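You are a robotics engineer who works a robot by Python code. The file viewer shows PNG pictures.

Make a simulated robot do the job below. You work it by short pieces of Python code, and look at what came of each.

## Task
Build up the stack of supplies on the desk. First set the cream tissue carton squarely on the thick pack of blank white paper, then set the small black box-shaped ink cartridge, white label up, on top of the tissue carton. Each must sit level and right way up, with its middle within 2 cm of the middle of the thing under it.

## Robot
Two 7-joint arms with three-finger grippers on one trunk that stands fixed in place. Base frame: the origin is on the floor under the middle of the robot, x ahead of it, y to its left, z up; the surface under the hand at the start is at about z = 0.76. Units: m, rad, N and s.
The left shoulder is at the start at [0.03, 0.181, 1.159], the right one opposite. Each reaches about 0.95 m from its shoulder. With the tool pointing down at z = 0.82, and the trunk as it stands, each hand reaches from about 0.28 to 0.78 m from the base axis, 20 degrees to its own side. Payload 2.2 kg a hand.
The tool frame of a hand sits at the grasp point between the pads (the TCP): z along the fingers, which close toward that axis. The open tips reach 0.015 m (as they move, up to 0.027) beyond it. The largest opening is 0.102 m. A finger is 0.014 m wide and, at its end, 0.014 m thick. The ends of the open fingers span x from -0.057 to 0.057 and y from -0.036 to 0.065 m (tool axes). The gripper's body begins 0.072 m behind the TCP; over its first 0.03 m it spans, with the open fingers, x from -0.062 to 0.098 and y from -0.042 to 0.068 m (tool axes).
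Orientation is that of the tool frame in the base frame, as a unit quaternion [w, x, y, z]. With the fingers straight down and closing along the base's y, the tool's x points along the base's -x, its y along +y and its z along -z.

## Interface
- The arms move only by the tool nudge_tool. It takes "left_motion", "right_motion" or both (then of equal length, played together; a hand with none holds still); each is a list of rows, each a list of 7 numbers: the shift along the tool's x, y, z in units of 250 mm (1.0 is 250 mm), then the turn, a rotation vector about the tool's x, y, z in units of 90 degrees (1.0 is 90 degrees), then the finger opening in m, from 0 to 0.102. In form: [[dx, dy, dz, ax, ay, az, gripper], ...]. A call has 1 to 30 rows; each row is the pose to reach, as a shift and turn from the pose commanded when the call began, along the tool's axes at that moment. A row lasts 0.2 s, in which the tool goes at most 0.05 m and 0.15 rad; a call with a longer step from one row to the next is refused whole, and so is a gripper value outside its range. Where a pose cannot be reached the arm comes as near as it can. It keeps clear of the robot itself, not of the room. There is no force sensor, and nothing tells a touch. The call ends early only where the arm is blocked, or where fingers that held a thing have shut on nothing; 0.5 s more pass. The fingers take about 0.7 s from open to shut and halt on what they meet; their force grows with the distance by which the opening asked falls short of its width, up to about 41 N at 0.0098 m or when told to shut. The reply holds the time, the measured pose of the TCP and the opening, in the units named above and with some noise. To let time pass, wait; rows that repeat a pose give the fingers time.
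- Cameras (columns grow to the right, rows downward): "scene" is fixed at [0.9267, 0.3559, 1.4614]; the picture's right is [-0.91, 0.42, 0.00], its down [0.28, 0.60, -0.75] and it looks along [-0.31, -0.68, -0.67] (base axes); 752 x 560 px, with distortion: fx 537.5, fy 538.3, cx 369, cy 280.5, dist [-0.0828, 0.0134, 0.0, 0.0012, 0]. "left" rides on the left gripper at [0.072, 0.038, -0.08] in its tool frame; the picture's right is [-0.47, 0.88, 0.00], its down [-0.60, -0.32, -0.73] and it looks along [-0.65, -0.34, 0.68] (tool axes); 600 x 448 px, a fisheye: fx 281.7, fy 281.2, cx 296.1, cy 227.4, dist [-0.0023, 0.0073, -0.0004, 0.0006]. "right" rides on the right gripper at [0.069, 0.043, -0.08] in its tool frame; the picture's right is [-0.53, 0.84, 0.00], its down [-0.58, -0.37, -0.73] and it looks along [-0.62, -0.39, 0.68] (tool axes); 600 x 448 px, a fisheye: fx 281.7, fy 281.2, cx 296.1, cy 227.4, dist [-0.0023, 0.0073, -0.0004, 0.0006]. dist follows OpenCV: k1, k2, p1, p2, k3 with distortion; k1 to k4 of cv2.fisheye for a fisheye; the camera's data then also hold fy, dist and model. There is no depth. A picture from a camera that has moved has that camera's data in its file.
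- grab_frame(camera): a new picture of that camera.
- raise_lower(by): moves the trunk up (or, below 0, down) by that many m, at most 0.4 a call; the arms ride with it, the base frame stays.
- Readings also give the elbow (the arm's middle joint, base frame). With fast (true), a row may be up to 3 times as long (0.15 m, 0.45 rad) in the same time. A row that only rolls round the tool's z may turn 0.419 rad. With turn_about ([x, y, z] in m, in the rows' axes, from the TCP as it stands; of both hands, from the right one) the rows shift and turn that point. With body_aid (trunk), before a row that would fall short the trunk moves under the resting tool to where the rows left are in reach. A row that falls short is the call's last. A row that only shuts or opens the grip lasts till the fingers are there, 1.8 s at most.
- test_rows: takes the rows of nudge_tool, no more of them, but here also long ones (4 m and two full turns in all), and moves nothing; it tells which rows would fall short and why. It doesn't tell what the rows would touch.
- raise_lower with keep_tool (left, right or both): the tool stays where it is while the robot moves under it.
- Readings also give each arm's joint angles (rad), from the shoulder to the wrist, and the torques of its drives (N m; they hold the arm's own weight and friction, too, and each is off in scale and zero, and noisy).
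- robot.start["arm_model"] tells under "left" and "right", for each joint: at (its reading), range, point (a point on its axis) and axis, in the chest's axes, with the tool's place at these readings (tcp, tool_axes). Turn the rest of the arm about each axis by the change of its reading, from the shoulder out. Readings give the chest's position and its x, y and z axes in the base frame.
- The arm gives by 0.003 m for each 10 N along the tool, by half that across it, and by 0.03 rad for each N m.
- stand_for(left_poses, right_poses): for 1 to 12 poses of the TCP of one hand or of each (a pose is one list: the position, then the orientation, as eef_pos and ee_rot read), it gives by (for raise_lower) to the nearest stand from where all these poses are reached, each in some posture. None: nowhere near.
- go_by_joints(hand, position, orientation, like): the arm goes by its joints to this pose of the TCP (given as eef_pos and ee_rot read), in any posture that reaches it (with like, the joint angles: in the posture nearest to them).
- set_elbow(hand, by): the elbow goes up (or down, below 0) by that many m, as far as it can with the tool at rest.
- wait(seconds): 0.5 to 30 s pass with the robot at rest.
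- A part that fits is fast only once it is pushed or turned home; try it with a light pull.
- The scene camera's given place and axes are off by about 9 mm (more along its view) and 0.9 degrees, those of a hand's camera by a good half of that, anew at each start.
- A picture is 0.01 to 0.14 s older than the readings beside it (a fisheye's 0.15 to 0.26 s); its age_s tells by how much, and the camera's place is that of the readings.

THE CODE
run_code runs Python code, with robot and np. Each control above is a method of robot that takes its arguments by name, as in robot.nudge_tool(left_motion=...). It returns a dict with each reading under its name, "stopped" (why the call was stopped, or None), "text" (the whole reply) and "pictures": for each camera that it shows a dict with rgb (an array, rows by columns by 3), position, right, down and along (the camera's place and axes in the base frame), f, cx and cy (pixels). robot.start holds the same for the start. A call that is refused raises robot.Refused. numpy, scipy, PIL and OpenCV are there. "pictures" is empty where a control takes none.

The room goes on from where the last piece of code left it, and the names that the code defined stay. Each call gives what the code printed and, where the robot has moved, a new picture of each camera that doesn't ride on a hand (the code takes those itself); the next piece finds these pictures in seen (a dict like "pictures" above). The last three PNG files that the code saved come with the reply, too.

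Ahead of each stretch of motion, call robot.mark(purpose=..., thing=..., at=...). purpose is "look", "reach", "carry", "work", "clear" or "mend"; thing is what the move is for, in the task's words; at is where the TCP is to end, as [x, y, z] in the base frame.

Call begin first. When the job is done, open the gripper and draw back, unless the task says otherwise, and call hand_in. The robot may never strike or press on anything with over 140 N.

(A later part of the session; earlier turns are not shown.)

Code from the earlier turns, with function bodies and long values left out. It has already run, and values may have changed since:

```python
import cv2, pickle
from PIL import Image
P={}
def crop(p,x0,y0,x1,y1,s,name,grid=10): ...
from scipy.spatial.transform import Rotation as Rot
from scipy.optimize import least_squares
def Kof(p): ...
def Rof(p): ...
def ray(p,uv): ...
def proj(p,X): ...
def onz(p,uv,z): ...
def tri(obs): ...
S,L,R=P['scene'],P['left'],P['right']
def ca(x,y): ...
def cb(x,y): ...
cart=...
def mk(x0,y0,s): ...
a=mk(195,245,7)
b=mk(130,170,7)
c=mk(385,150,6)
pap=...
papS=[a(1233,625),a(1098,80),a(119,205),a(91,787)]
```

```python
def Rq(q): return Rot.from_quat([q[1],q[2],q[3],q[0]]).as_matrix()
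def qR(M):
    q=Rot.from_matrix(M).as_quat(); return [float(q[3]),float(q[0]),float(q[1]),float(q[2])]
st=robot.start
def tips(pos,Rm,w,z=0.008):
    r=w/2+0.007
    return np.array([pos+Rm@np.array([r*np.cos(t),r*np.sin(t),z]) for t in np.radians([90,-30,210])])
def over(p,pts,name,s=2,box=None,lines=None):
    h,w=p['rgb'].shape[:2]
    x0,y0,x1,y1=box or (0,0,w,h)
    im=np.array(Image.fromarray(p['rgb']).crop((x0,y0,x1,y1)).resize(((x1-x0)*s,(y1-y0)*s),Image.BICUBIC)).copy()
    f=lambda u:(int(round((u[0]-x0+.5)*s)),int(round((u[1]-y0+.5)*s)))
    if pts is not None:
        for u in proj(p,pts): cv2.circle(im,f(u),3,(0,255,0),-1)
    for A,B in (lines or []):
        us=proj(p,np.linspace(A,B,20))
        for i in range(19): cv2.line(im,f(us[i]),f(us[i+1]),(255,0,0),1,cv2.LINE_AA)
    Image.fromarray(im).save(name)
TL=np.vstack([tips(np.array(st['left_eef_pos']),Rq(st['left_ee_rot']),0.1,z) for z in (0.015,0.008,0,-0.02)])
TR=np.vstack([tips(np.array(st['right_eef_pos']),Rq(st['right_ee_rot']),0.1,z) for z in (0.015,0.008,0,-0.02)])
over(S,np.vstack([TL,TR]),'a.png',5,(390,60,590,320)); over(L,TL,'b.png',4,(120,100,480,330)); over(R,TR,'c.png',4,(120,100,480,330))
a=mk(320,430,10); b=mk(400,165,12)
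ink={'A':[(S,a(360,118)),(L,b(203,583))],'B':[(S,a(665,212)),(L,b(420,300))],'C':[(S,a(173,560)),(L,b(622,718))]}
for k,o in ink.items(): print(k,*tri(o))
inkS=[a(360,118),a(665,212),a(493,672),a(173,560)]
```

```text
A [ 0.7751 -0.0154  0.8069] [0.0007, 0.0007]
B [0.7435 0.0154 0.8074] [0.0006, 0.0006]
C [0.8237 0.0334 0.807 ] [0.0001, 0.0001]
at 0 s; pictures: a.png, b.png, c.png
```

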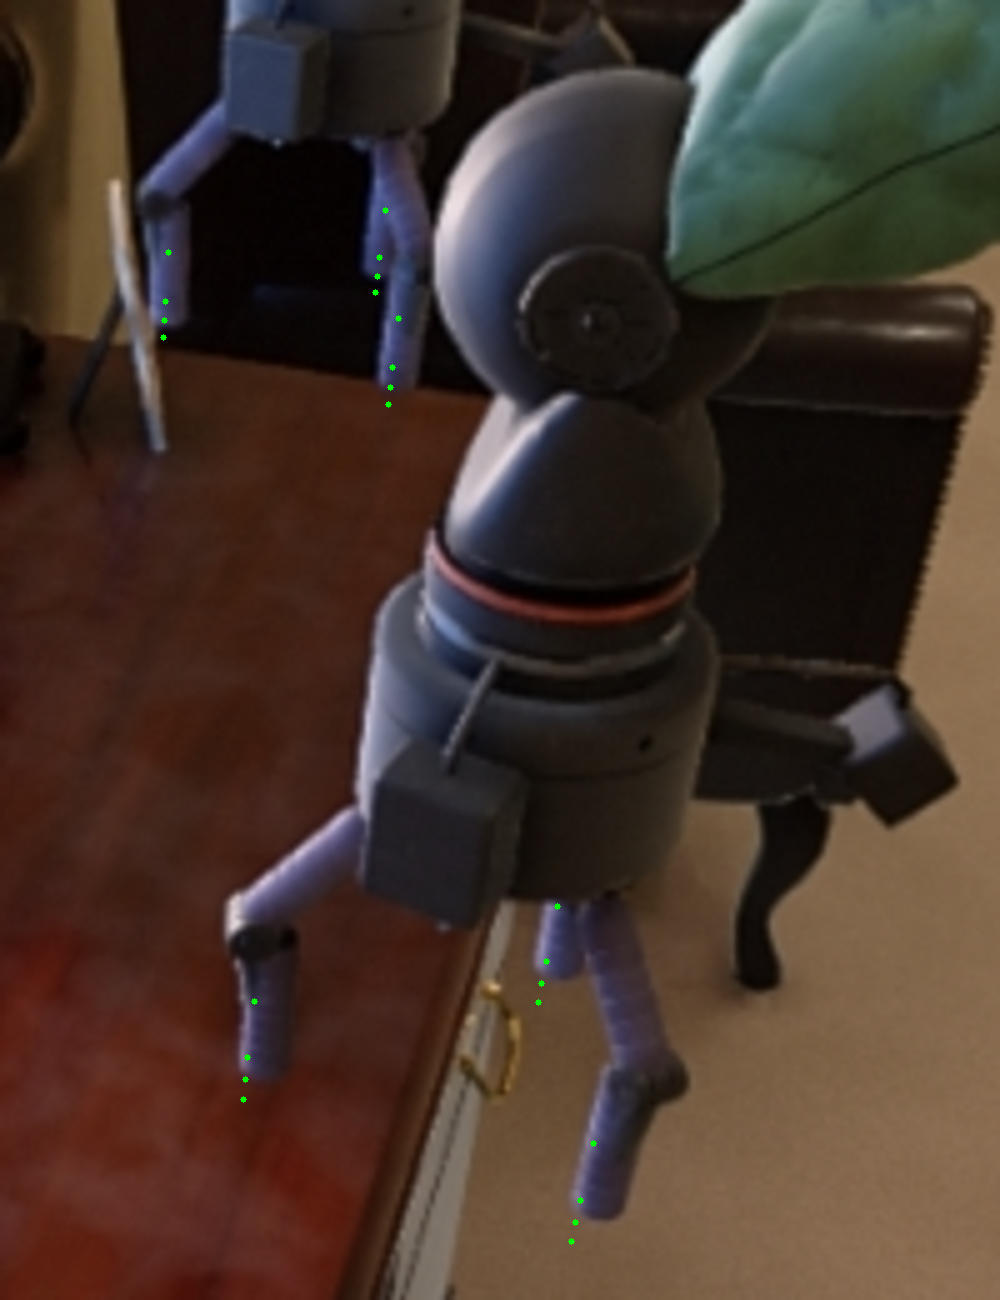

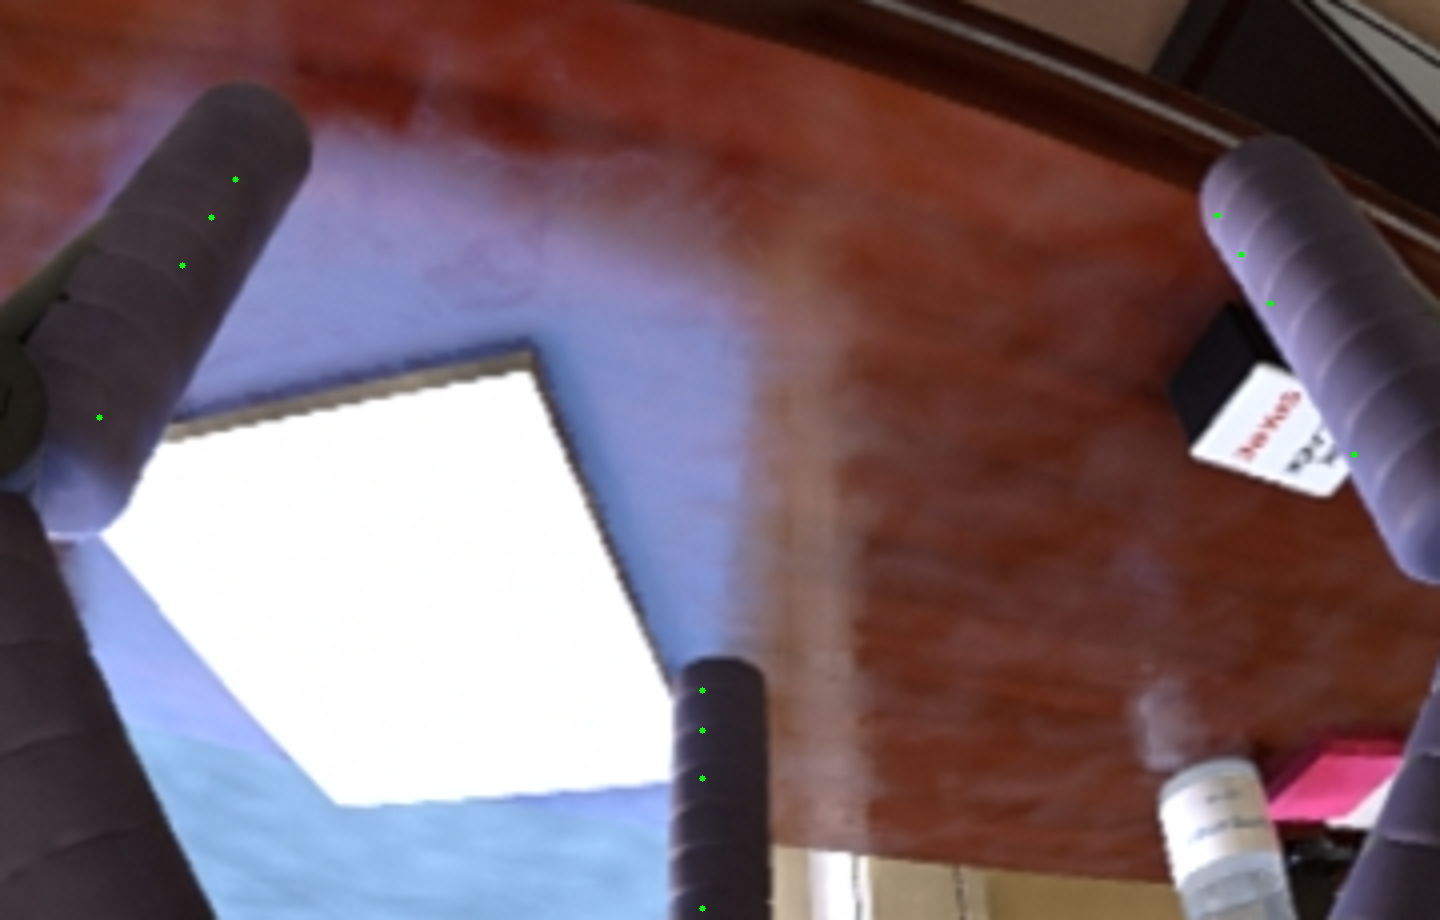

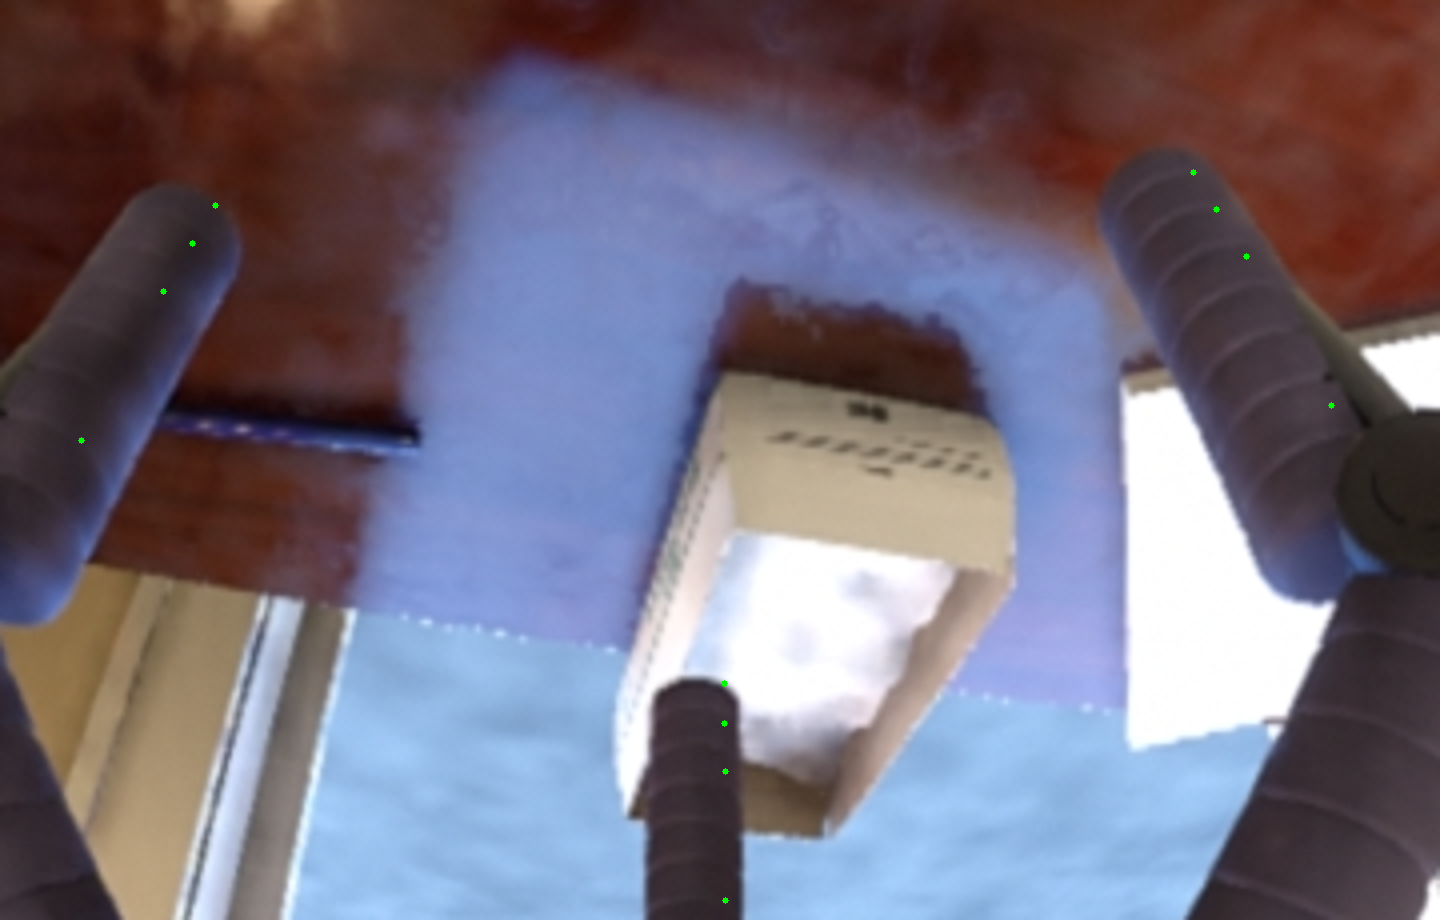

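```python
S['cam']='scene';L['cam']='left';R['cam']='right'
CORR={c:np.zeros(6) for c in ['scene','left','right']}
def cor(p,C=None):
    C=(C or CORR)[p['cam']]; M=Rof(p); q=dict(p)
    q['position']=np.array(p['position'])+M@C[:3]; M2=M@Rot.from_rotvec(C[3:]).as_matrix()
    q['right'],q['down'],q['along']=M2.T; return q
s5=mk(390,60,5); h4=mk(120,100,4)
tl=tips(np.array(st['left_eef_pos']),Rq(st['left_ee_rot']),0.1,0.013); tr=tips(np.array(st['right_eef_pos']),Rq(st['right_ee_rot']),0.1,0.013)
KN=[(S,s5(599,1203),tl[0],1),(S,s5(559,964),tl[1],1),(S,s5(266,1064),tl[2],1),(S,s5(397,379),tr[0],1),(S,s5(169,316),tr[2],1),
(L,h4(1262,192),tl[0],2.5),(L,h4(250,140),tl[1],2.5),(L,h4(720,688),tl[2],2.5),(R,h4(1162,205),tr[0],2.5),(R,h4(178,240),tr[1],2.5),(R,h4(695,709),tr[2],2.5)]
l8=mk(40,195,8)
OB={'c_'+k:[(S,u),(R,v)] for k,(u,v) in cart.items() if k.startswith('top')}
OB['c_top near -y'].append((L,l8(113,383))); OB['c_top far -y'].append((L,l8(378,835)))
OB.update({'i'+k:v for k,v in ink.items()})
OB['iA'].append((R,c(1250,255)))
PAPO=[(p,u,i) for i,k in enumerate(['near+y','near-y','far-y']) for p,u in pap[k]]+[(S,papS[3],3)]
def rect(cx,cy,z,th,l,w):
    u=np.array([np.cos(th),np.sin(th),0]);v=np.array([-np.sin(th),np.cos(th),0]);c0=np.array([cx,cy,z])
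    return np.array([c0-u*l/2+v*w/2,c0-u*l/2-v*w/2,c0+u*l/2-v*w/2,c0+u*l/2+v*w/2])
def BA():
    global CORR,PT,PAP
    ks=list(OB); x0=np.r_[np.zeros(18),[.767,-.355,.773,-.237,.2794,.2159],np.concatenate([tri(OB[k])[0] for k in ks])]
    def f(x):
        C={'scene':x[:6],'left':x[6:12],'right':x[12:18]}
        r=[x[:6]/np.array([.005,.005,.008,.009,.009,.009]),x[6:12]/np.array([.003]*3+[.005]*3),x[12:18]/np.array([.003]*3+[.005]*3),(x[22:24]-[.2794,.2159])/.003]
        cc={}
        def g(p):
            if id(p) not in cc: cc[id(p)]=cor(p,C)
            return cc[id(p)]
        for p,u,X,s in KN: r.append((proj(g(p),X)[0]-u)/s)
        q=rect(*x[18:24])
        for p,u,i in PAPO: r.append((proj(g(p),q[i])[0]-u)/.7)
        for j,k in enumerate(ks):
            for p,u in OB[k]: r.append((proj(g(p),x[24+3*j:27+3*j])[0]-u)/.7)
        return np.concatenate(r)
    s=least_squares(f,x0,loss='soft_l1'); x=s.x
    CORR={'scene':x[:6],'left':x[6:12],'right':x[12:18]}; PAP=x[18:24]; PT={k:x[24+3*j:27+3*j] for j,k in enumerate(ks)}
    print(CORR,'\npaper',PAP,np.degrees(PAP[3])); [print(k,v) for k,v in PT.items()]; print(np.round(s.fun,1))
BA()
```

```text
{'scene': array([-0.0062,  0.0027, -0.0044, -0.0042, -0.0018,  0.0161]), 'left': array([-0.0029,  0.0031,  0.0024,  0.0005, -0.0026, -0.002 ]), 'right': array([ 0.0035, -0.0024, -0.0016, -0.0034,  0.0039, -0.0029])} 
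paper [ 0.7774 -0.3553  0.7708 -0.2637  0.2792  0.2175] -15.106032563881447
c_top near +y [ 0.6123 -0.4847  0.833 ]
c_top near -y [ 0.5408 -0.5569  0.8322]
c_top far +y [ 0.7629 -0.6345  0.8333]
c_top far -y [ 0.6937 -0.7083  0.8313]
iA [ 0.7867 -0.0189  0.7975]
iB [0.7548 0.0129 0.7974]
iC [0.8362 0.0309 0.7985]
[-1.2  0.5 -0.5 -0.5 -0.2  1.8 -1.   1.   0.8  0.1 -0.5 -0.4  1.2 -0.8
 -0.5 -0.7  0.8 -0.6 -0.1  0.5 -0.2 -0.2  0.1  0.3  0.4  0.4 -0.2 -0.8
  0.2 -0.9 -0.3  0.2  0.2  0.9  0.5 -0.5 -0.2 -0.1  0.2 -0.1  0.1 -0.4
 -0.4  0.5 -0.6 -0.2 -0.  -0.3 -0.4 -0.2  0.4 -0.2  0.6 -0.6  0.3  0.7
  0.1 -0.1 -0.3  0.2 -0.1 -0.1  0.  -0.1  0.1  0.5 -0.1  0.2 -0.2  0.
  0.1  0.2 -0.1  0.2  0.1  0.2 -0.   0.6 -0.  -0.5 -0.1 -0.   0.  -0.1
  0.   0.   0.1  0.1 -0.1  0.1 -0.2 -0.2  0.2 -0.2]
at 0 s; pictures: none, as the robot has not moved
```

```python
cs=np.array([PT['c_top near +y'],PT['c_top near -y'],PT['c_top far -y'],PT['c_top far +y']])
C0=cs.mean(0); u=(cs[2]+cs[3]-cs[0]-cs[1]);u[2]=0;u/=np.linalg.norm(u); v=np.array([-u[1],u[0],0]); thC=np.arctan2(u[1],u[0])
print(C0,np.degrees(thC))
def onplane(p,uv,X0,n):
    o,d=ray(p,uv); return o+d*((X0-o)@n)/(d@n)
def loc(X): return np.array([(X-C0)@u,(X-C0)@v,X[2]])
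Sc,Lc,Rc=cor(S),cor(L),cor(R)
print([loc(x) for x in cs])
for name,p,pts in [('S +y',Sc,[ca(984,498),ca(993,560),ca(1006,628),ca(1012,700),ca(1015,778)]),('S -y',Sc,[ca(1140,265),ca(1165,330),ca(1182,400),ca(1185,470),ca(1178,525)]),('R -y',Rc,[cb(350,420),cb(340,340),cb(330,265),cb(322,180),cb(328,103)]),('R +y',Rc,[cb(908,508),cb(912,400),cb(910,320),cb(890,250),cb(862,200)])]:
    print(name); print(np.array([loc(onplane(p,q,C0-u*.107,u)) for q in pts]))
print('tissue edge -y wall');print(np.array([loc(onplane(Sc,ca(*q),C0-v*.056,v)) for q in [(370,258),(500,270),(610,310),(690,298),(750,325),(900,340),(970,368),(1040,368)]]))
print('tissue edge +y wall');print(np.array([loc(onplane(Rc,cb(*q),C0+v*.056,v)) for q in [(790,500),(745,590),(708,625),(690,710),(620,810),(575,850),(540,930)]]))
print('tissue edge L');print(np.array([loc(onplane(Lc,l8(*q),C0-v*.056,v)) for q in [(255,430),(310,560),(350,610),(400,700)]]))
for q in [(256,238),(308,178),(355,125),(60,460),(440,425),(488,140),(395,555)]: print('desk',onz(Sc,q,.759))
print('lamp',onz(Sc,(373,147),.759),'photo',onz(Sc,(421,150),.759),'bottle',onz(Sc,(125,545),.759),'pen',onz(Sc,(354,186),.762))
```

```text
[ 0.6524 -0.5961  0.8324] -44.78112850627409
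[array([-0.1069,  0.0509,  0.833 ]), array([-0.1069, -0.0509,  0.8322]), array([ 0.1083, -0.0506,  0.8313]), array([0.1055, 0.0506, 0.8333])]
S +y
[[-0.107   0.0508  0.8329]
 [-0.107   0.0479  0.8137]
 [-0.107   0.0427  0.7908]
 [-0.107   0.0416  0.769 ]
 [-0.107   0.0426  0.7463]]
S -y
[[-0.107  -0.0499  0.8338]
 [-0.107  -0.0653  0.8058]
 [-0.107  -0.0757  0.7786]
 [-0.107  -0.0764  0.7568]
 [-0.107  -0.0704  0.7438]]
R -y
[[-0.107  -0.0508  0.8321]
 [-0.107  -0.0523  0.8139]
 [-0.107  -0.0538  0.7958]
 [-0.107  -0.055   0.7737]
 [-0.107  -0.0536  0.7512]]
R +y
[[-0.107   0.0514  0.833 ]
 [-0.107   0.0577  0.8057]
 [-0.107   0.0618  0.7839]
 [-0.107   0.0615  0.7645]
 [-0.107   0.058   0.7506]]
tissue edge -y wall
[[ 0.1102 -0.056   0.7901]
 [ 0.0721 -0.056   0.7938]
 [ 0.0415 -0.056   0.7877]
 [ 0.0182 -0.056   0.7959]
 [ 0.002  -0.056   0.7911]
 [-0.0394 -0.056   0.7949]
 [-0.0581 -0.056   0.7904]
 [-0.077  -0.056   0.7943]]
tissue edge +y wall
[[-0.0565  0.056   0.789 ]
 [-0.0298  0.056   0.7923]
 [-0.0093  0.056   0.7867]
 [ 0.0059  0.056   0.7993]
 [ 0.0525  0.056   0.797 ]
 [ 0.0846  0.056   0.7893]
 [ 0.1147  0.056   0.7962]]
tissue edge L
[[-0.0385 -0.056   0.7938]
 [ 0.0156 -0.056   0.797 ]
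 [ 0.0476 -0.056   0.7924]
 [ 0.0984 -0.056   0.7918]]
desk [ 0.7691 -0.5844  0.759 ]
desk [ 0.5814 -0.7656  0.759 ]
desk [ 0.3555 -0.9813  0.759 ]
desk [ 1.1891 -0.196   0.759 ]
desk [ 0.6516 -0.0102  0.759 ]
desk [ 0.0632 -0.7322  0.759 ]
desk [0.8009 0.1306 0.759 ]
lamp [ 0.3666 -0.837   0.759 ] photo [ 0.2585 -0.764   0.759 ] bottle [ 1.115  -0.0275  0.759 ] pen [ 0.4957 -0.675   0.762 ]
at 0 s; pictures: none, as the robot has not moved
```

```python
def fitlev(obs):
    f=lambda x:np.concatenate([proj(p,rect(C0[0],C0[1],x[0],thC,x[1],x[2])[i])[0]-uv for p,uv,i in obs])
    s=least_squares(f,[.8,.22,.11]); print(s.x,np.round(s.fun,1))
fitlev([(Sc,ca(1006,628),0),(Rc,cb(330,265),1),(Sc,ca(143,452),3)])
fitlev([(Sc,ca(1015,778),0),(Rc,cb(328,103),1),(Sc,ca(168,595),3),(Lc,l8(235,120),1),(Rc,cb(862,200),0)])
fitlev([(Sc,ca(1182,400),1),(Rc,cb(910,320),0),(Lc,l8(150,245),1),(Rc,cb(108,830),2)])
def toolR(th,tilt,lean,thumb_az,thumb=210):
    # th: heading; tilt: fingers point outward along heading; lean: fingers point toward -v ; thumb_az: thumb direction relative to heading (deg)
    t=np.radians(thumb); a=np.radians(thumb_az)
    R0=np.array([[-1,0,0],[0,1,0],[0,0,-1.]]); d=R0@[np.cos(t),np.sin(t),0]; cur=np.arctan2(d[1],d[0])
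    return (Rot.from_euler('z',th)*Rot.from_euler('x',-np.radians(lean))*Rot.from_euler('y',-np.radians(tilt))*Rot.from_euler('z',a-cur)).as_matrix()@R0
thP=PAP[3]; uP=np.array([np.cos(thP),np.sin(thP),0]); vP=np.array([-uP[1],uP[0],0]); P0=PAP[:3].copy()
I0=(PT['iB']+PT['iC'])/2; print(I0)
for tilt in [0,10,15,20,25,30]:
    g=C0-v*.052; g[2]=.825; pl=P0-vP*.052; pl[2]=.837
    ps=[list(g)+qR(toolR(thC,tilt,12,90)),list(pl)+qR(toolR(thP,tilt,12,90))]
    r1=robot.stand_for(right_poses=[[float(x) for x in p] for p in ps])
    ps=[[I0[0],I0[1],.795]+qR(toolR(np.radians(15),tilt,0,30)),[P0[0],P0[1],.845]+qR(toolR(thP,tilt,0,30))]
    r2=robot.stand_for(right_poses=[[float(x) for x in p] for p in ps])
    print(tilt,r1['text'],'|',r2['text'])
```

```text
[0.8015 0.2251 0.1106] [ 0.  -0.2 -0.1 -0.1  0.1  0.1]
[0.7581 0.2263 0.1102] [ 0.3 -0.3  0.  -0.3  0.2  0.3  0.6  0.5  0.7  0.1]
[0.7886 0.2176 0.1216] [-1.6 -0.1  0.5  1.3  2.  -2.5 -0.9  1.8]
[0.7955 0.0219 0.798 ]
0 by: None | by: None
10 by: None | by: None
15 by: None | by: None
20 by: -0.1 | by: None
25 by: -0.1 | by: None
30 by: -0.1 | by: None
at 0 s; pictures: scene
```

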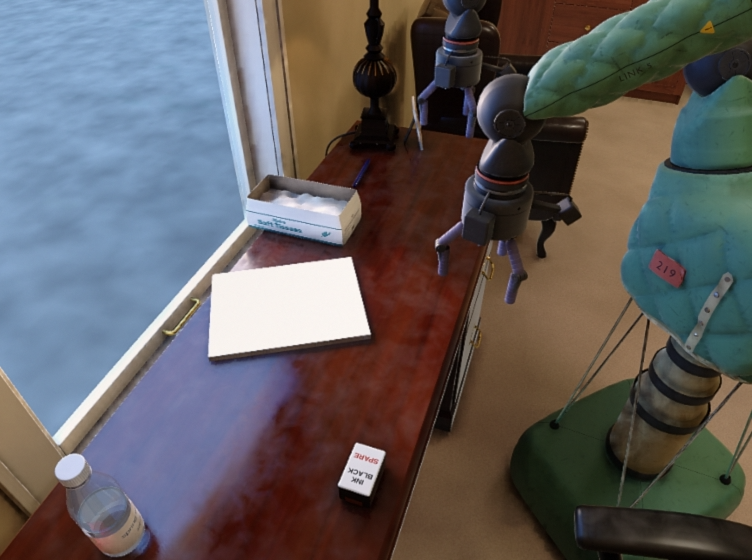

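```python
AM=st['arm_model']
def fk(hand,q,chest=None,allpts=False):
    m=AM[hand]; Rm=np.eye(3); t=np.zeros(3); pts=[]
    for i in range(7):
        p=np.array(m['point'][i]); ax=np.array(m['axis'][i]); ax=ax/np.linalg.norm(ax)
        pts.append(Rm@p+t)
        Ri=Rot.from_rotvec(ax*(q[i]-m['at'][i])).as_matrix()
        t=t+Rm@(p-Ri@p); Rm=Rm@Ri
    ch=np.array(st['chest position']) if chest is None else chest
    X=Rm@np.array(m['tcp'])+t+ch; M=Rm@np.array(m['tool_axes']).T
    return (X,M,np.array(pts)+ch) if allpts else (X,M)
def ik(hand,X,M,dz,q0):
    ch=np.array(st['chest position'])+[0,0,dz]; rg=np.array(AM[hand]['range'])
    def f(q):
        x,m=fk(hand,q,ch); return np.r_[(x-X)*100,Rot.from_matrix(m@M.T).as_rotvec()*30,(q-q0)*.02]
    s=least_squares(f,np.clip(q0,rg[:,0]+.02,rg[:,1]-.02),bounds=(rg[:,0],rg[:,1])); return s.x,np.linalg.norm(s.fun[:3])/100
print(fk('right',st['right_joint angles'],allpts=True))
sh=np.array([.0304,-.1804,1.1607])
for tilt in [20,25,30,35,40,45]:
    out=[]
    for X,th in [(np.array([I0[0],I0[1],.795]),np.radians(15)),(np.array([P0[0],P0[1],.845]),thP)]:
        M=toolR(th,tilt,0,30); w=X-M[:,2]*.2285
        out.append((np.round(np.hypot(*(w-sh)[:2]),3),np.round(w[2],3),robot.stand_for(right_poses=[[float(x) for x in list(X)+qR(M)]])['text']))
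    print(tilt,out, robot.stand_for(left_poses=[[float(x) for x in [I0[0],I0[1],.795]+qR(toolR(np.radians(-12),tilt,0,0))]])['text'])
```

```text
(array([ 0.3662, -0.463 ,  1.0098]), array([[-1.    ,  0.0002,  0.0054],
       [ 0.0002,  1.    , -0.0015],
       [-0.0054, -0.0015, -1.    ]]), array([[ 0.0308, -0.1233,  1.0033],
       [ 0.0304, -0.1804,  1.1607],
       [ 0.0611, -0.2639,  1.3255],
       [ 0.1264, -0.3671,  1.4724],
       [ 0.2159, -0.4133,  1.4132],
       [ 0.365 , -0.4625,  1.2383],
       [ 0.3654, -0.4627,  1.1683]]))
20 [(np.float64(0.713), np.float64(1.01), 'by: None'), (np.float64(0.689), np.float64(1.06), 'by: -0.1')] by: None
25 [(np.float64(0.695), np.float64(1.002), 'by: None'), (np.float64(0.671), np.float64(1.052), 'by: -0.1')] by: -0.1
30 [(np.float64(0.677), np.float64(0.993), 'by: None'), (np.float64(0.653), np.float64(1.043), 'by: -0.1')] by: -0.1
35 [(np.float64(0.66), np.float64(0.982), 'by: None'), (np.float64(0.636), np.float64(1.032), 'by: -0.1')] by: -0.1
40 [(np.float64(0.645), np.float64(0.97), 'by: None'), (np.float64(0.62), np.float64(1.02), 'by: -0.1')] by: -0.2
45 [(np.float64(0.63), np.float64(0.957), 'by: None'), (np.float64(0.606), np.float64(1.007), 'by: -0.1')] by: -0.2
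at 0 s; pictures: scene
```

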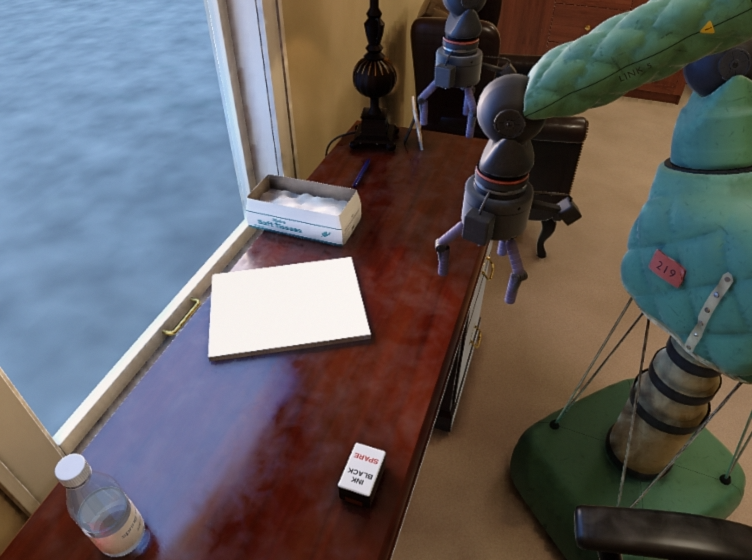

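```python
q0=np.array(st['right_joint angles'])
for dz in [-.1,-.13,-.16]:
  for tilt in [25,28,30]:
    for hd in [35,45]:
        X=np.array([I0[0],I0[1],.797]); M=toolR(np.radians(hd),tilt,0,45-hd,-30)
        print(dz,tilt,hd,*ik('right',X,M,dz,q0))
for dz in [-.1,-.14]:
  for tilt in [20,24]:
    g=C0-v*.052; g[2]=.83; pl=P0-vP*.052; pl[2]=.84
    for X,th in [(g,thC),(pl,thP),(pl+[0,0,.05],thP)]: print(dz,tilt,*ik('right',X,toolR(th,tilt,8.5,90),dz,q0))
# knuckle
Mr=Rq(st['right_ee_rot']);Xr=np.array(st['right_eef_pos'])
for ang,pts in [(90,[(956,447),(1004,450),(950,405),(890,500),(820,277)]),(-30,[(190,462),(146,462),(195,423),(255,512),(330,293)])]:
    e=Mr@[np.cos(np.radians(ang)),np.sin(np.radians(ang)),0]; n=np.cross(e,Mr[:,2])
    for q in pts:
        X=onplane(Rc,(q[0]/2-.5,q[1]/2-.5),Xr,n)-Xr; print(ang,q,round(X@e,4),round(X@Mr[:,2],4))
```

```text
-0.1 25 35 [-0.1488  1.6554 -0.4538  0.8294 -0.1243  0.7888  3.002 ] 0.006285324315715896
-0.1 25 45 [-0.1488  1.4399  0.3448  0.0349 -0.0795  1.0303  3.002 ] 0.0006237096610030544
-0.1 28 35 [-0.1522  1.2645  0.5954  0.0349 -0.1147  0.871   3.002 ] 0.0024509208344904733
-0.1 28 45 [-0.1399  1.4372 -0.115   0.7644 -0.0537  0.7217  2.9948] 8.239424194218275e-07
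-0.1 30 35 [-0.1503  1.214   0.6687  0.0349 -0.1049  0.8164  3.002 ] 0.0013468331135328652
-0.1 30 45 [-0.1323  1.4088 -0.104   0.8149 -0.0163  0.6614  2.9597] 7.521276216873525e-07
-0.13 25 35 [-0.1682  1.3051  0.4785  0.0349 -0.1274  0.9976  3.002 ] 0.004834729828139813
-0.13 25 45 [-0.16    1.3791  0.3726  0.0349 -0.0752  1.0644  3.002 ] 0.0015453956456987006
-0.13 28 35 [-0.1641  1.2067  0.6176  0.0349 -0.1104  0.9079  3.002 ] 0.0032324502952346575
-0.13 28 45 [-0.1543  1.2304  0.4     0.3071 -0.0525  0.8712  3.002 ] 5.8081893712213985e-06
-0.13 30 35 [-0.1621  1.1559  0.6907  0.0349 -0.1001  0.8537  3.002 ] 0.0021324935175119995
-0.13 30 45 [-0.147   1.3588 -0.1056  0.8376 -0.0238  0.6906  2.9789] 7.110974601206271e-07
-0.16 25 35 [-0.1803  1.2617  0.4821  0.0349 -0.1247  1.0389  3.002 ] 0.005608326824610826
-0.16 25 45 [-0.1713  1.336   0.3768  0.0349 -0.0716  1.1046  3.002 ] 0.002466746478425345
-0.16 28 35 [-0.1761  1.1604  0.6243  0.0349 -0.1068  0.9487  3.002 ] 0.004022807784300082
-0.16 28 45 [-0.1639  1.528  -0.4538  0.9292 -0.0462  0.8063  3.002 ] 0.0012037901146793677
-0.16 30 35 [-0.1739  1.1082  0.6988  0.0349 -0.096   0.8944  3.002 ] 0.002933286569282368
-0.16 30 45 [-0.1616  1.3163 -0.1104  0.8491 -0.0306  0.7267  2.997 ] 6.904953530482503e-07
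-0.1 20 [ 0.5767  0.9839 -0.126   1.0789 -0.7001  0.7859 -1.5423] 5.191708405982069e-07
-0.1 20 [ 0.2457  1.159  -0.1376  0.9225 -0.6383  0.8318 -1.8061] 7.56596301148524e-07
-0.1 20 [ 0.2214  1.1014 -0.1494  0.9183 -0.6096  0.905  -1.8381] 7.600999343085096e-07
-0.1 24 [ 0.5768  0.939  -0.1073  1.1654 -0.8049  0.6843 -1.437 ] 4.3091709512028513e-07
-0.1 24 [ 0.2498  1.1014 -0.1178  1.0296 -0.7141  0.7092 -1.7247] 6.091191607091577e-07
-0.1 24 [ 0.225   1.0404 -0.1303  1.0305 -0.6728  0.7797 -1.7674] 6.014379139482062e-07
-0.14 20 [ 0.5591  0.9322 -0.1368  1.084  -0.672   0.8409 -1.5747] 5.131287579457498e-07
-0.14 20 [ 0.2263  1.1115 -0.1467  0.9215 -0.6154  0.8892 -1.8312] 7.550206604622114e-07
-0.14 20 [ 0.2018  1.0686 -0.1618  0.8925 -0.5867  0.9743 -1.8682] 8.047637680241613e-07
-0.14 24 [ 0.5588  0.8853 -0.119   1.1734 -0.7644  0.7367 -1.4812] 4.25633797624093e-07
-0.14 24 [ 0.23    1.0514 -0.1275  1.0324 -0.6811  0.7646 -1.7585] 6.002380867455124e-07
-0.14 24 [ 0.205   1.0032 -0.1435  1.0125 -0.6409  0.8453 -1.8043] 6.199892155054541e-07
90 (956, 447) 0.0655 -0.0307
90 (1004, 450) 0.0718 -0.0344
90 (950, 405) 0.068 -0.0231
90 (890, 500) 0.0533 -0.0348
90 (820, 277) 0.0597 0.0209
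-30 (190, 462) 0.0664 -0.0306
-30 (146, 462) 0.0733 -0.0336
-30 (195, 423) 0.0692 -0.0232
-30 (255, 512) 0.053 -0.0349
-30 (330, 293) 0.0603 0.0214
at 0 s; pictures: none, as the robot has not moved
```

```python
for z in [.6,.7,.8,.9,1.0]:
    X=np.array([onz(Sc,q,z) for q in [(577,512),(660,512),(750,522)]]); print(z,X,proj(Lc,X))
def bright(p,g=.55):
    q=dict(p); q['rgb']=(255*(p['rgb']/255.)**g).astype(np.uint8); return q
crop(bright(L),350,0,600,380,3,'a.png',20)
crop(bright(S),450,340,752,560,4,'b.png',20)
```

```text
0.6 [[0.4712 0.1513 0.6   ]
 [0.3479 0.2155 0.6   ]
 [0.2266 0.2996 0.6   ]] [[ 414.2264  -54.313 ]
 [ 418.0071 -131.5584]
 [ 430.3292 -200.5949]]
0.7 [[0.5249 0.1753 0.7   ]
 [0.4159 0.232  0.7   ]
 [0.3087 0.3064 0.7   ]] [[ 473.799   -26.6325]
 [ 481.7494 -110.1319]
 [ 495.0734 -184.7077]]
0.8 [[0.5787 0.1992 0.8   ]
 [0.4839 0.2485 0.8   ]
 [0.3908 0.3131 0.8   ]] [[ 548.7328   23.2878]
 [ 565.4183  -65.0383]
 [ 582.1419 -146.7198]]
0.9 [[0.6324 0.2232 0.9   ]
 [0.552  0.2651 0.9   ]
 [0.4729 0.3199 0.9   ]] [[628.8174 103.9112]
 [660.1884  19.2678]
 [686.8064 -66.9864]]
1.0 [[0.6861 0.2471 1.    ]
 [0.62   0.2816 1.    ]
 [0.555  0.3267 1.    ]] [[692.6672 208.5905]
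 [737.516  143.2029]
 [779.7174  66.6193]]
at 0 s; pictures: a.png, b.png
```

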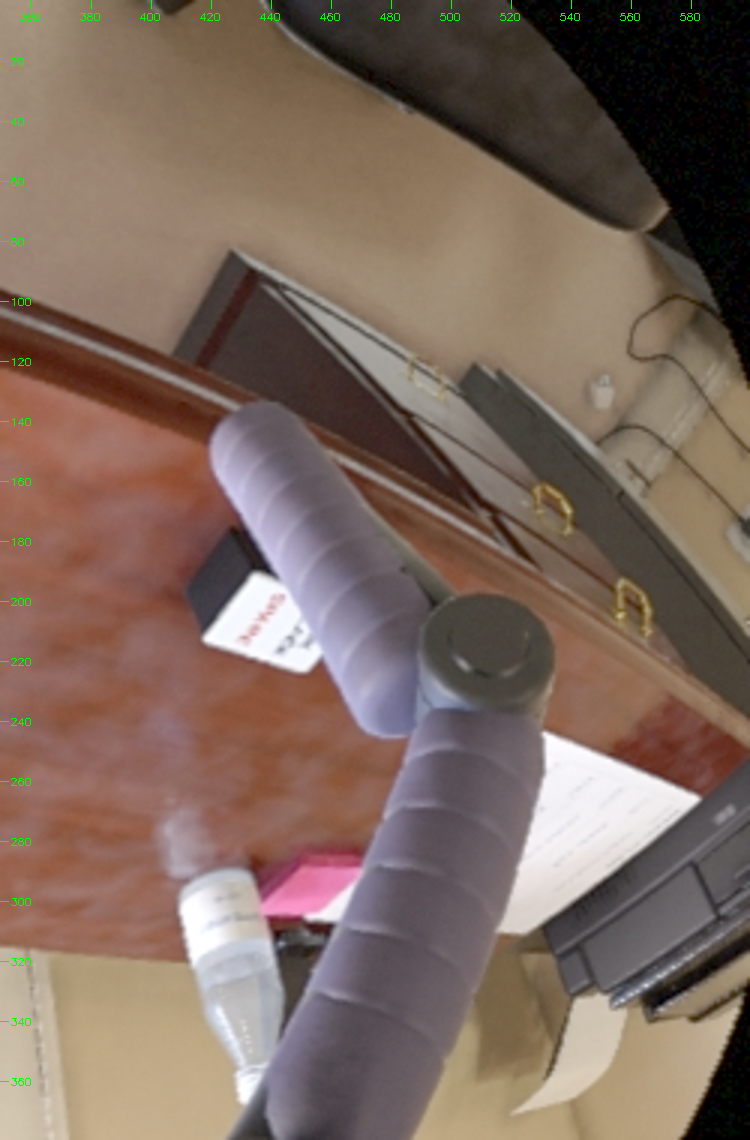

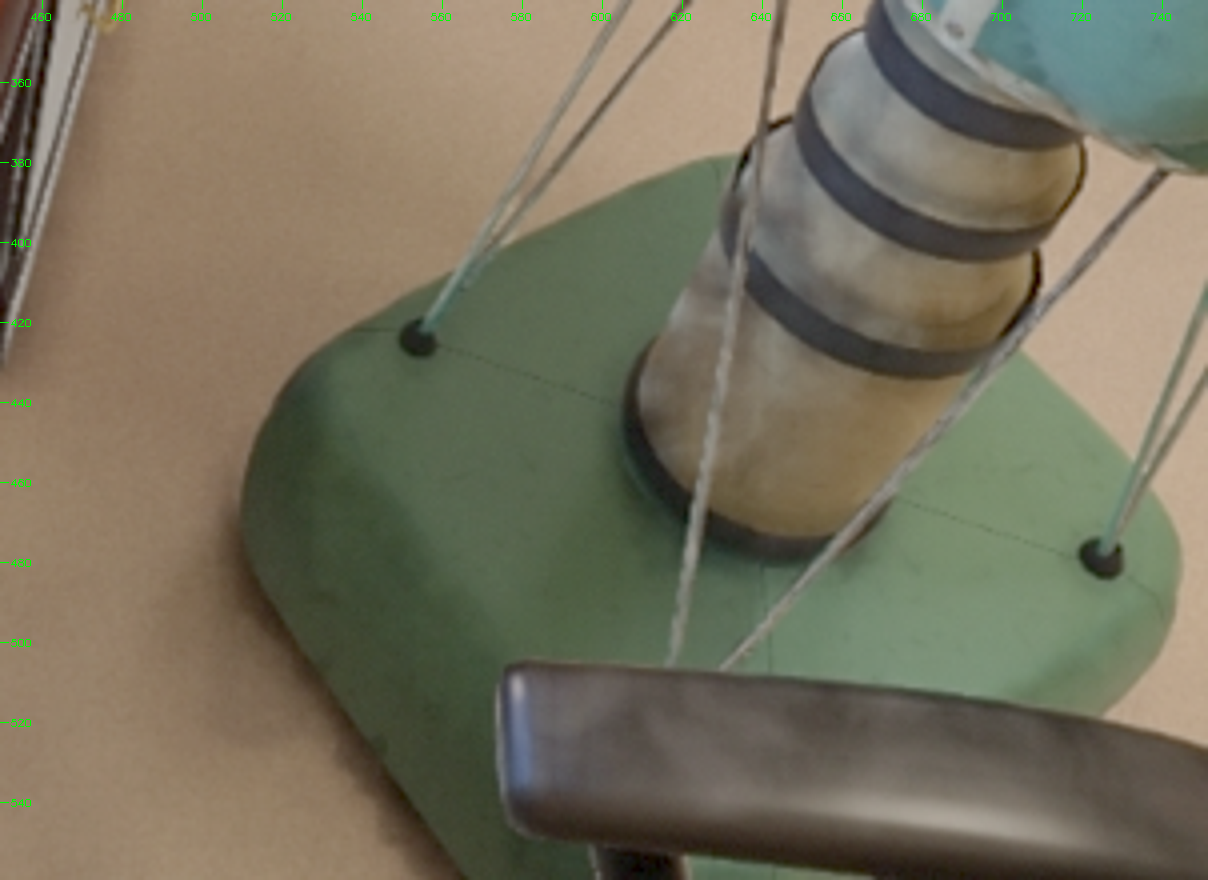

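```python
from scipy.spatial.transform import Slerp
LAST=st
def pose(h,r=None):
    r=r or LAST; return np.array(r[h+'_eef_pos']),Rq(r[h+'_ee_rot'])
def torows(h,path,start=None):
    X0,M0=start or pose(h)
    return [[float(x) for x in np.r_[M0.T@(X-X0)/.25,Rot.from_matrix(M0.T@M).as_rotvec()/(np.pi/2),g]] for X,M,g in path]
def ease(n):
    t=np.arange(1,n+1)/n; return .5*t+.5*(.5-.5*np.cos(np.pi*t))
def line(A,B,g0,g1,n):
    sl=Slerp([0,1],Rot.from_matrix([A[1],B[1]]))
    return [(A[0]+(B[0]-A[0])*s,sl(min(s,1)).as_matrix(),g0+(g1-g0)*s) for s in ease(n)]
def go(right=None,left=None,start=None,**kw):
    global LAST
    a={}
    if right: a['right_motion']=torows('right',right,start)
    if left: a['left_motion']=torows('left',left)
    LAST=robot.nudge_tool(**a,**kw); print(LAST['text']); return LAST
def grab(cam):
    p=robot.grab_frame(camera=cam)['pictures'][cam]; p['cam']=cam; return p
MG=toolR(thC,21,8.5,90,90)
W=C0-v*.0507   # middle of the rim of the -y wall
pre=W-MG[:,2]*.065+[0,0,.10]
pr=line(pose('right'),(pre,MG),.1,.036,10)
XL=np.array([.54,.21,1.06]); ML=Rot.from_euler('z',-np.radians(18)).as_matrix()@pose('left')[1]
pl=line(pose('left'),(XL,ML),.1,.1,10)
print(pre); print(robot.test_rows(right_motion=torows('right',pr),left_motion=torows('left',pl))['text'])
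```

```text
[ 0.6065 -0.6093  0.9925]
every row is in reach
at 0 s; pictures: scene
```

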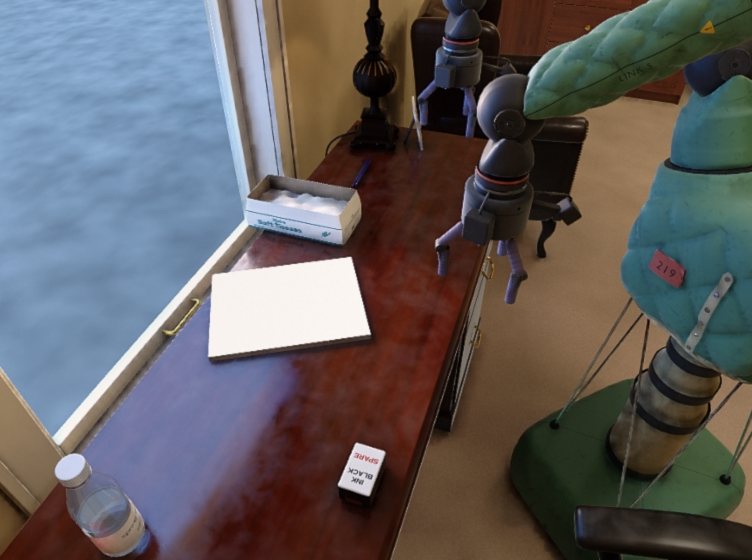

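```python
robot.mark(purpose='reach',thing='cream tissue carton',at=[float(x) for x in W])
r1=go(pr,pl)
S1,L1,R1=grab('scene'),grab('left'),grab('right')
def loop(q): return [(q[i],q[(i+1)%4]) for i in range(4)]
inkq=np.array([PT['iA'],PT['iB'],PT['iB']+PT['iC']-PT['iA'],PT['iC']])
LN=loop(cs)+loop(rect(*PAP))+loop(inkq)
over(cor(R1),None,'a.png',2,lines=LN); over(cor(L1),None,'b.png',2,lines=LN)
```

```text
t: 3.4
left_eef_pos: [0.537, 0.2109, 1.0608]
left_ee_rot: [0.002, 0.154, 0.988, -0.001]
left_gripper_width: 0.1
left_joint angles: [-0.031, 0.415, 0.119, 1.684, -0.424, 0.972, -0.028]
left_joint torques: [-8.63, -22.23, -14.36, -5.69, 0.05, 0.17, -0.14]
left_elbow: [0.2327, 0.2861, 1.4551]
right_eef_pos: [0.6045, -0.6097, 0.9952]
right_ee_rot: [0.141, 0.361, 0.911, -0.138]
right_gripper_width: 0.0335
right_joint angles: [0.52, 0.756, -0.038, 1.216, -0.74, 0.803, 0.621]
right_joint torques: [-6.27, -24.69, -15.75, -9.21, -0.55, -0.3, 0.0]
right_elbow: [0.2751, -0.3978, 1.348]
left joints allow a turn about the tool's z of: [2.967, -2.967]
right joints allow a turn about the tool's z of: [2.443, -3.491]
trunk travel left (down, up): [-0.243, 0.297]
chest position: [0.0051, -0.0014, 1.1575]
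chest axes: [[1.0, 0.0, -0.0033], [0.0, 1.0, 0.001], [0.0033, -0.001, 1.0]]
at 3 s; pictures: scene, a.png, b.png
```

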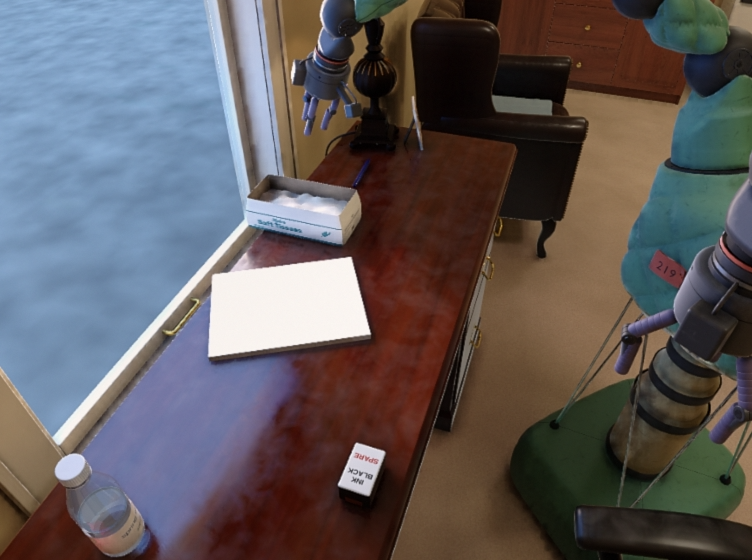

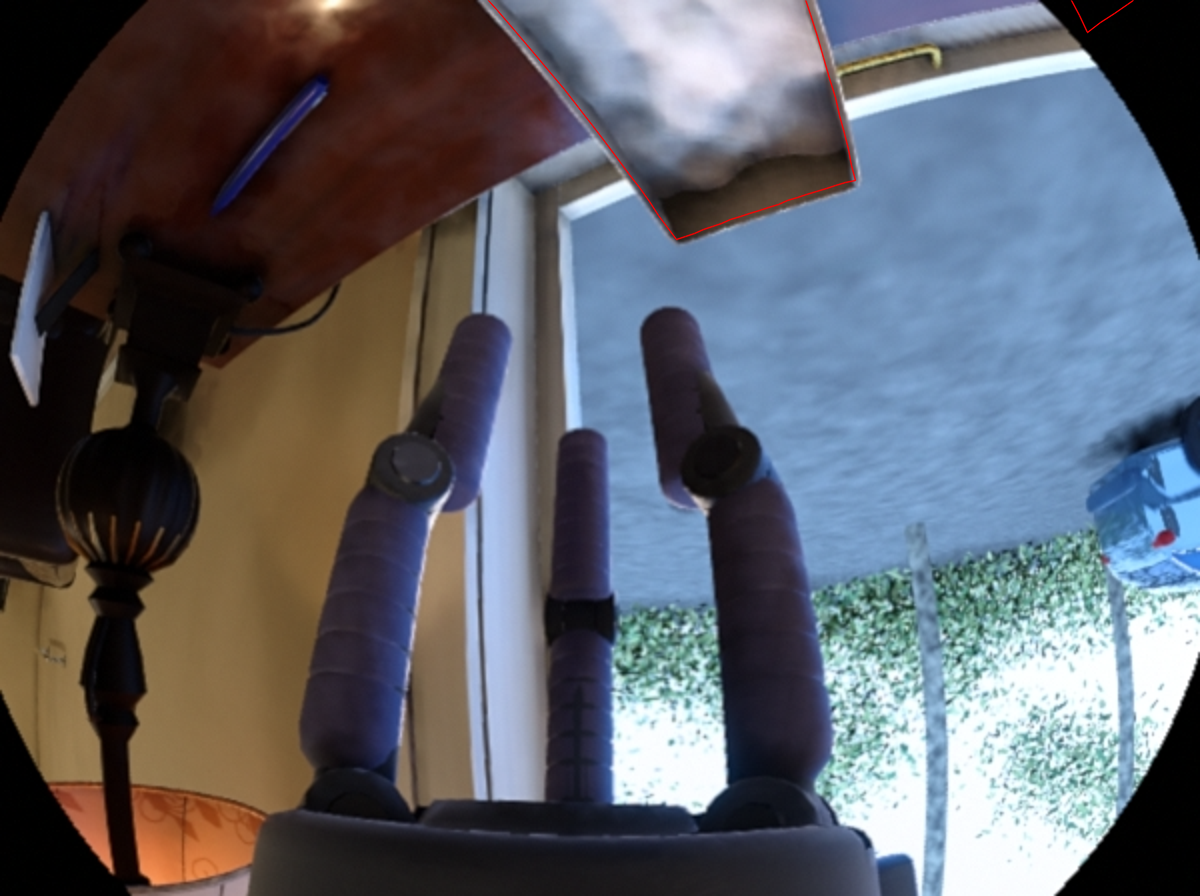

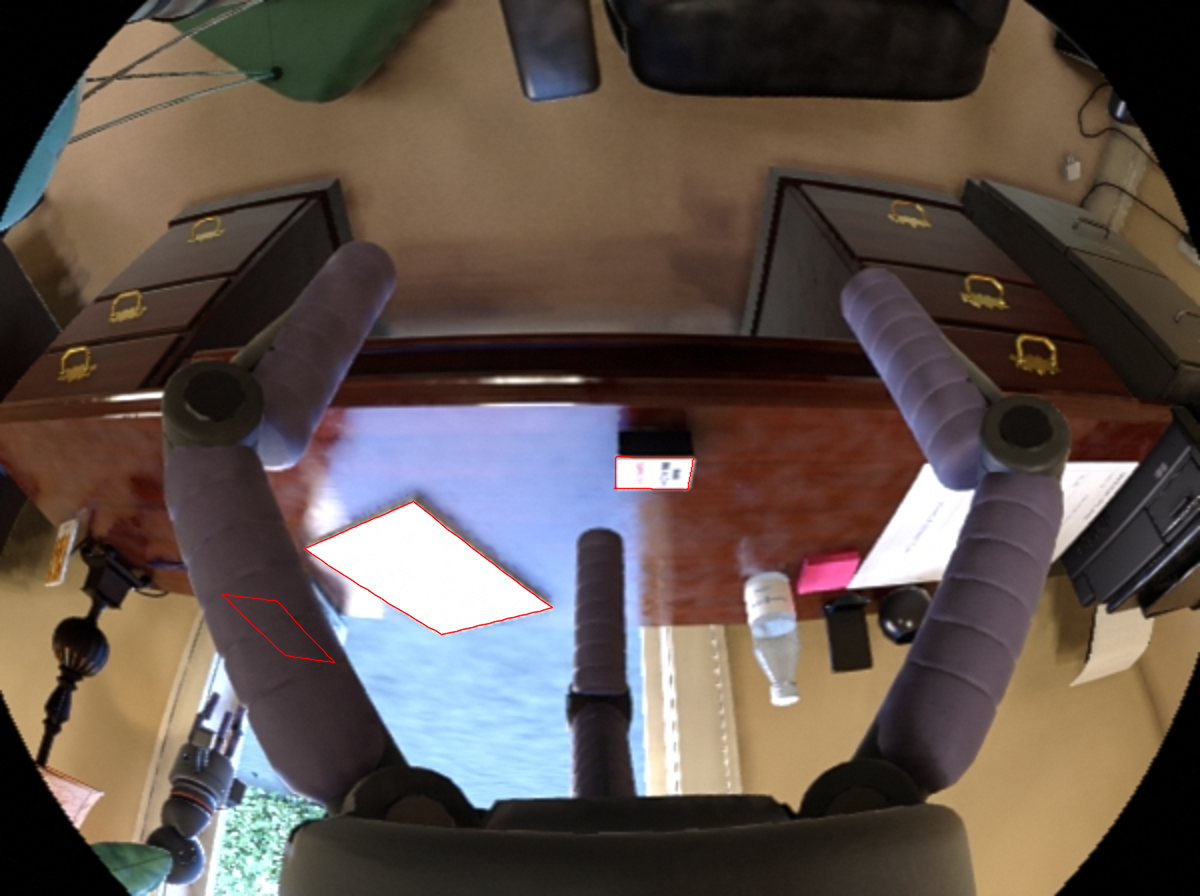

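```python
LAST=robot.raise_lower(by=-0.10); print(LAST['text'])
S2,L2,R2=grab('scene'),grab('left'),grab('right')
X,M=pose('right'); print([loc(t) for t in tips(X,M,LAST['right_gripper_width'],.027)])
over(cor(R2),tips(X,M,LAST['right_gripper_width'],.025),'a.png',2,lines=LN); over(cor(S2),tips(X,M,LAST['right_gripper_width'],.025),'b.png',6,(220,80,400,260),lines=LN)
```

```text
t: 5.4
left_eef_pos: [0.5367, 0.2097, 0.9604]
left_ee_rot: [0.002, 0.154, 0.988, -0.001]
left_gripper_width: 0.1
left_joint angles: [-0.031, 0.429, 0.089, 1.7, -0.424, 0.972, -0.028]
left_joint torques: [-7.64, -20.97, -14.87, -5.61, -0.08, -0.05, -0.03]
left_elbow: [0.2351, 0.2826, 1.3562]
right_eef_pos: [0.6067, -0.6075, 0.898]
right_ee_rot: [0.141, 0.361, 0.911, -0.138]
right_gripper_width: 0.0335
right_joint angles: [0.518, 0.766, -0.065, 1.227, -0.738, 0.805, 0.621]
right_joint torques: [-5.99, -24.22, -15.94, -9.2, -0.65, -0.33, 0.02]
right_elbow: [0.2732, -0.3972, 1.2482]
trunk travel left (down, up): [-0.143, 0.397]
chest position: [0.0039, -0.0019, 1.0583]
chest axes: [[1.0, 0.0, -0.0034], [0.0, 1.0, 0.001], [0.0034, -0.001, 1.0]]
[array([-0.0147, -0.0206,  0.8695]), array([-0.0339, -0.0569,  0.8675]), array([ 0.0045, -0.0547,  0.8822])]
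at 5 s; pictures: scene, a.png, b.png
```

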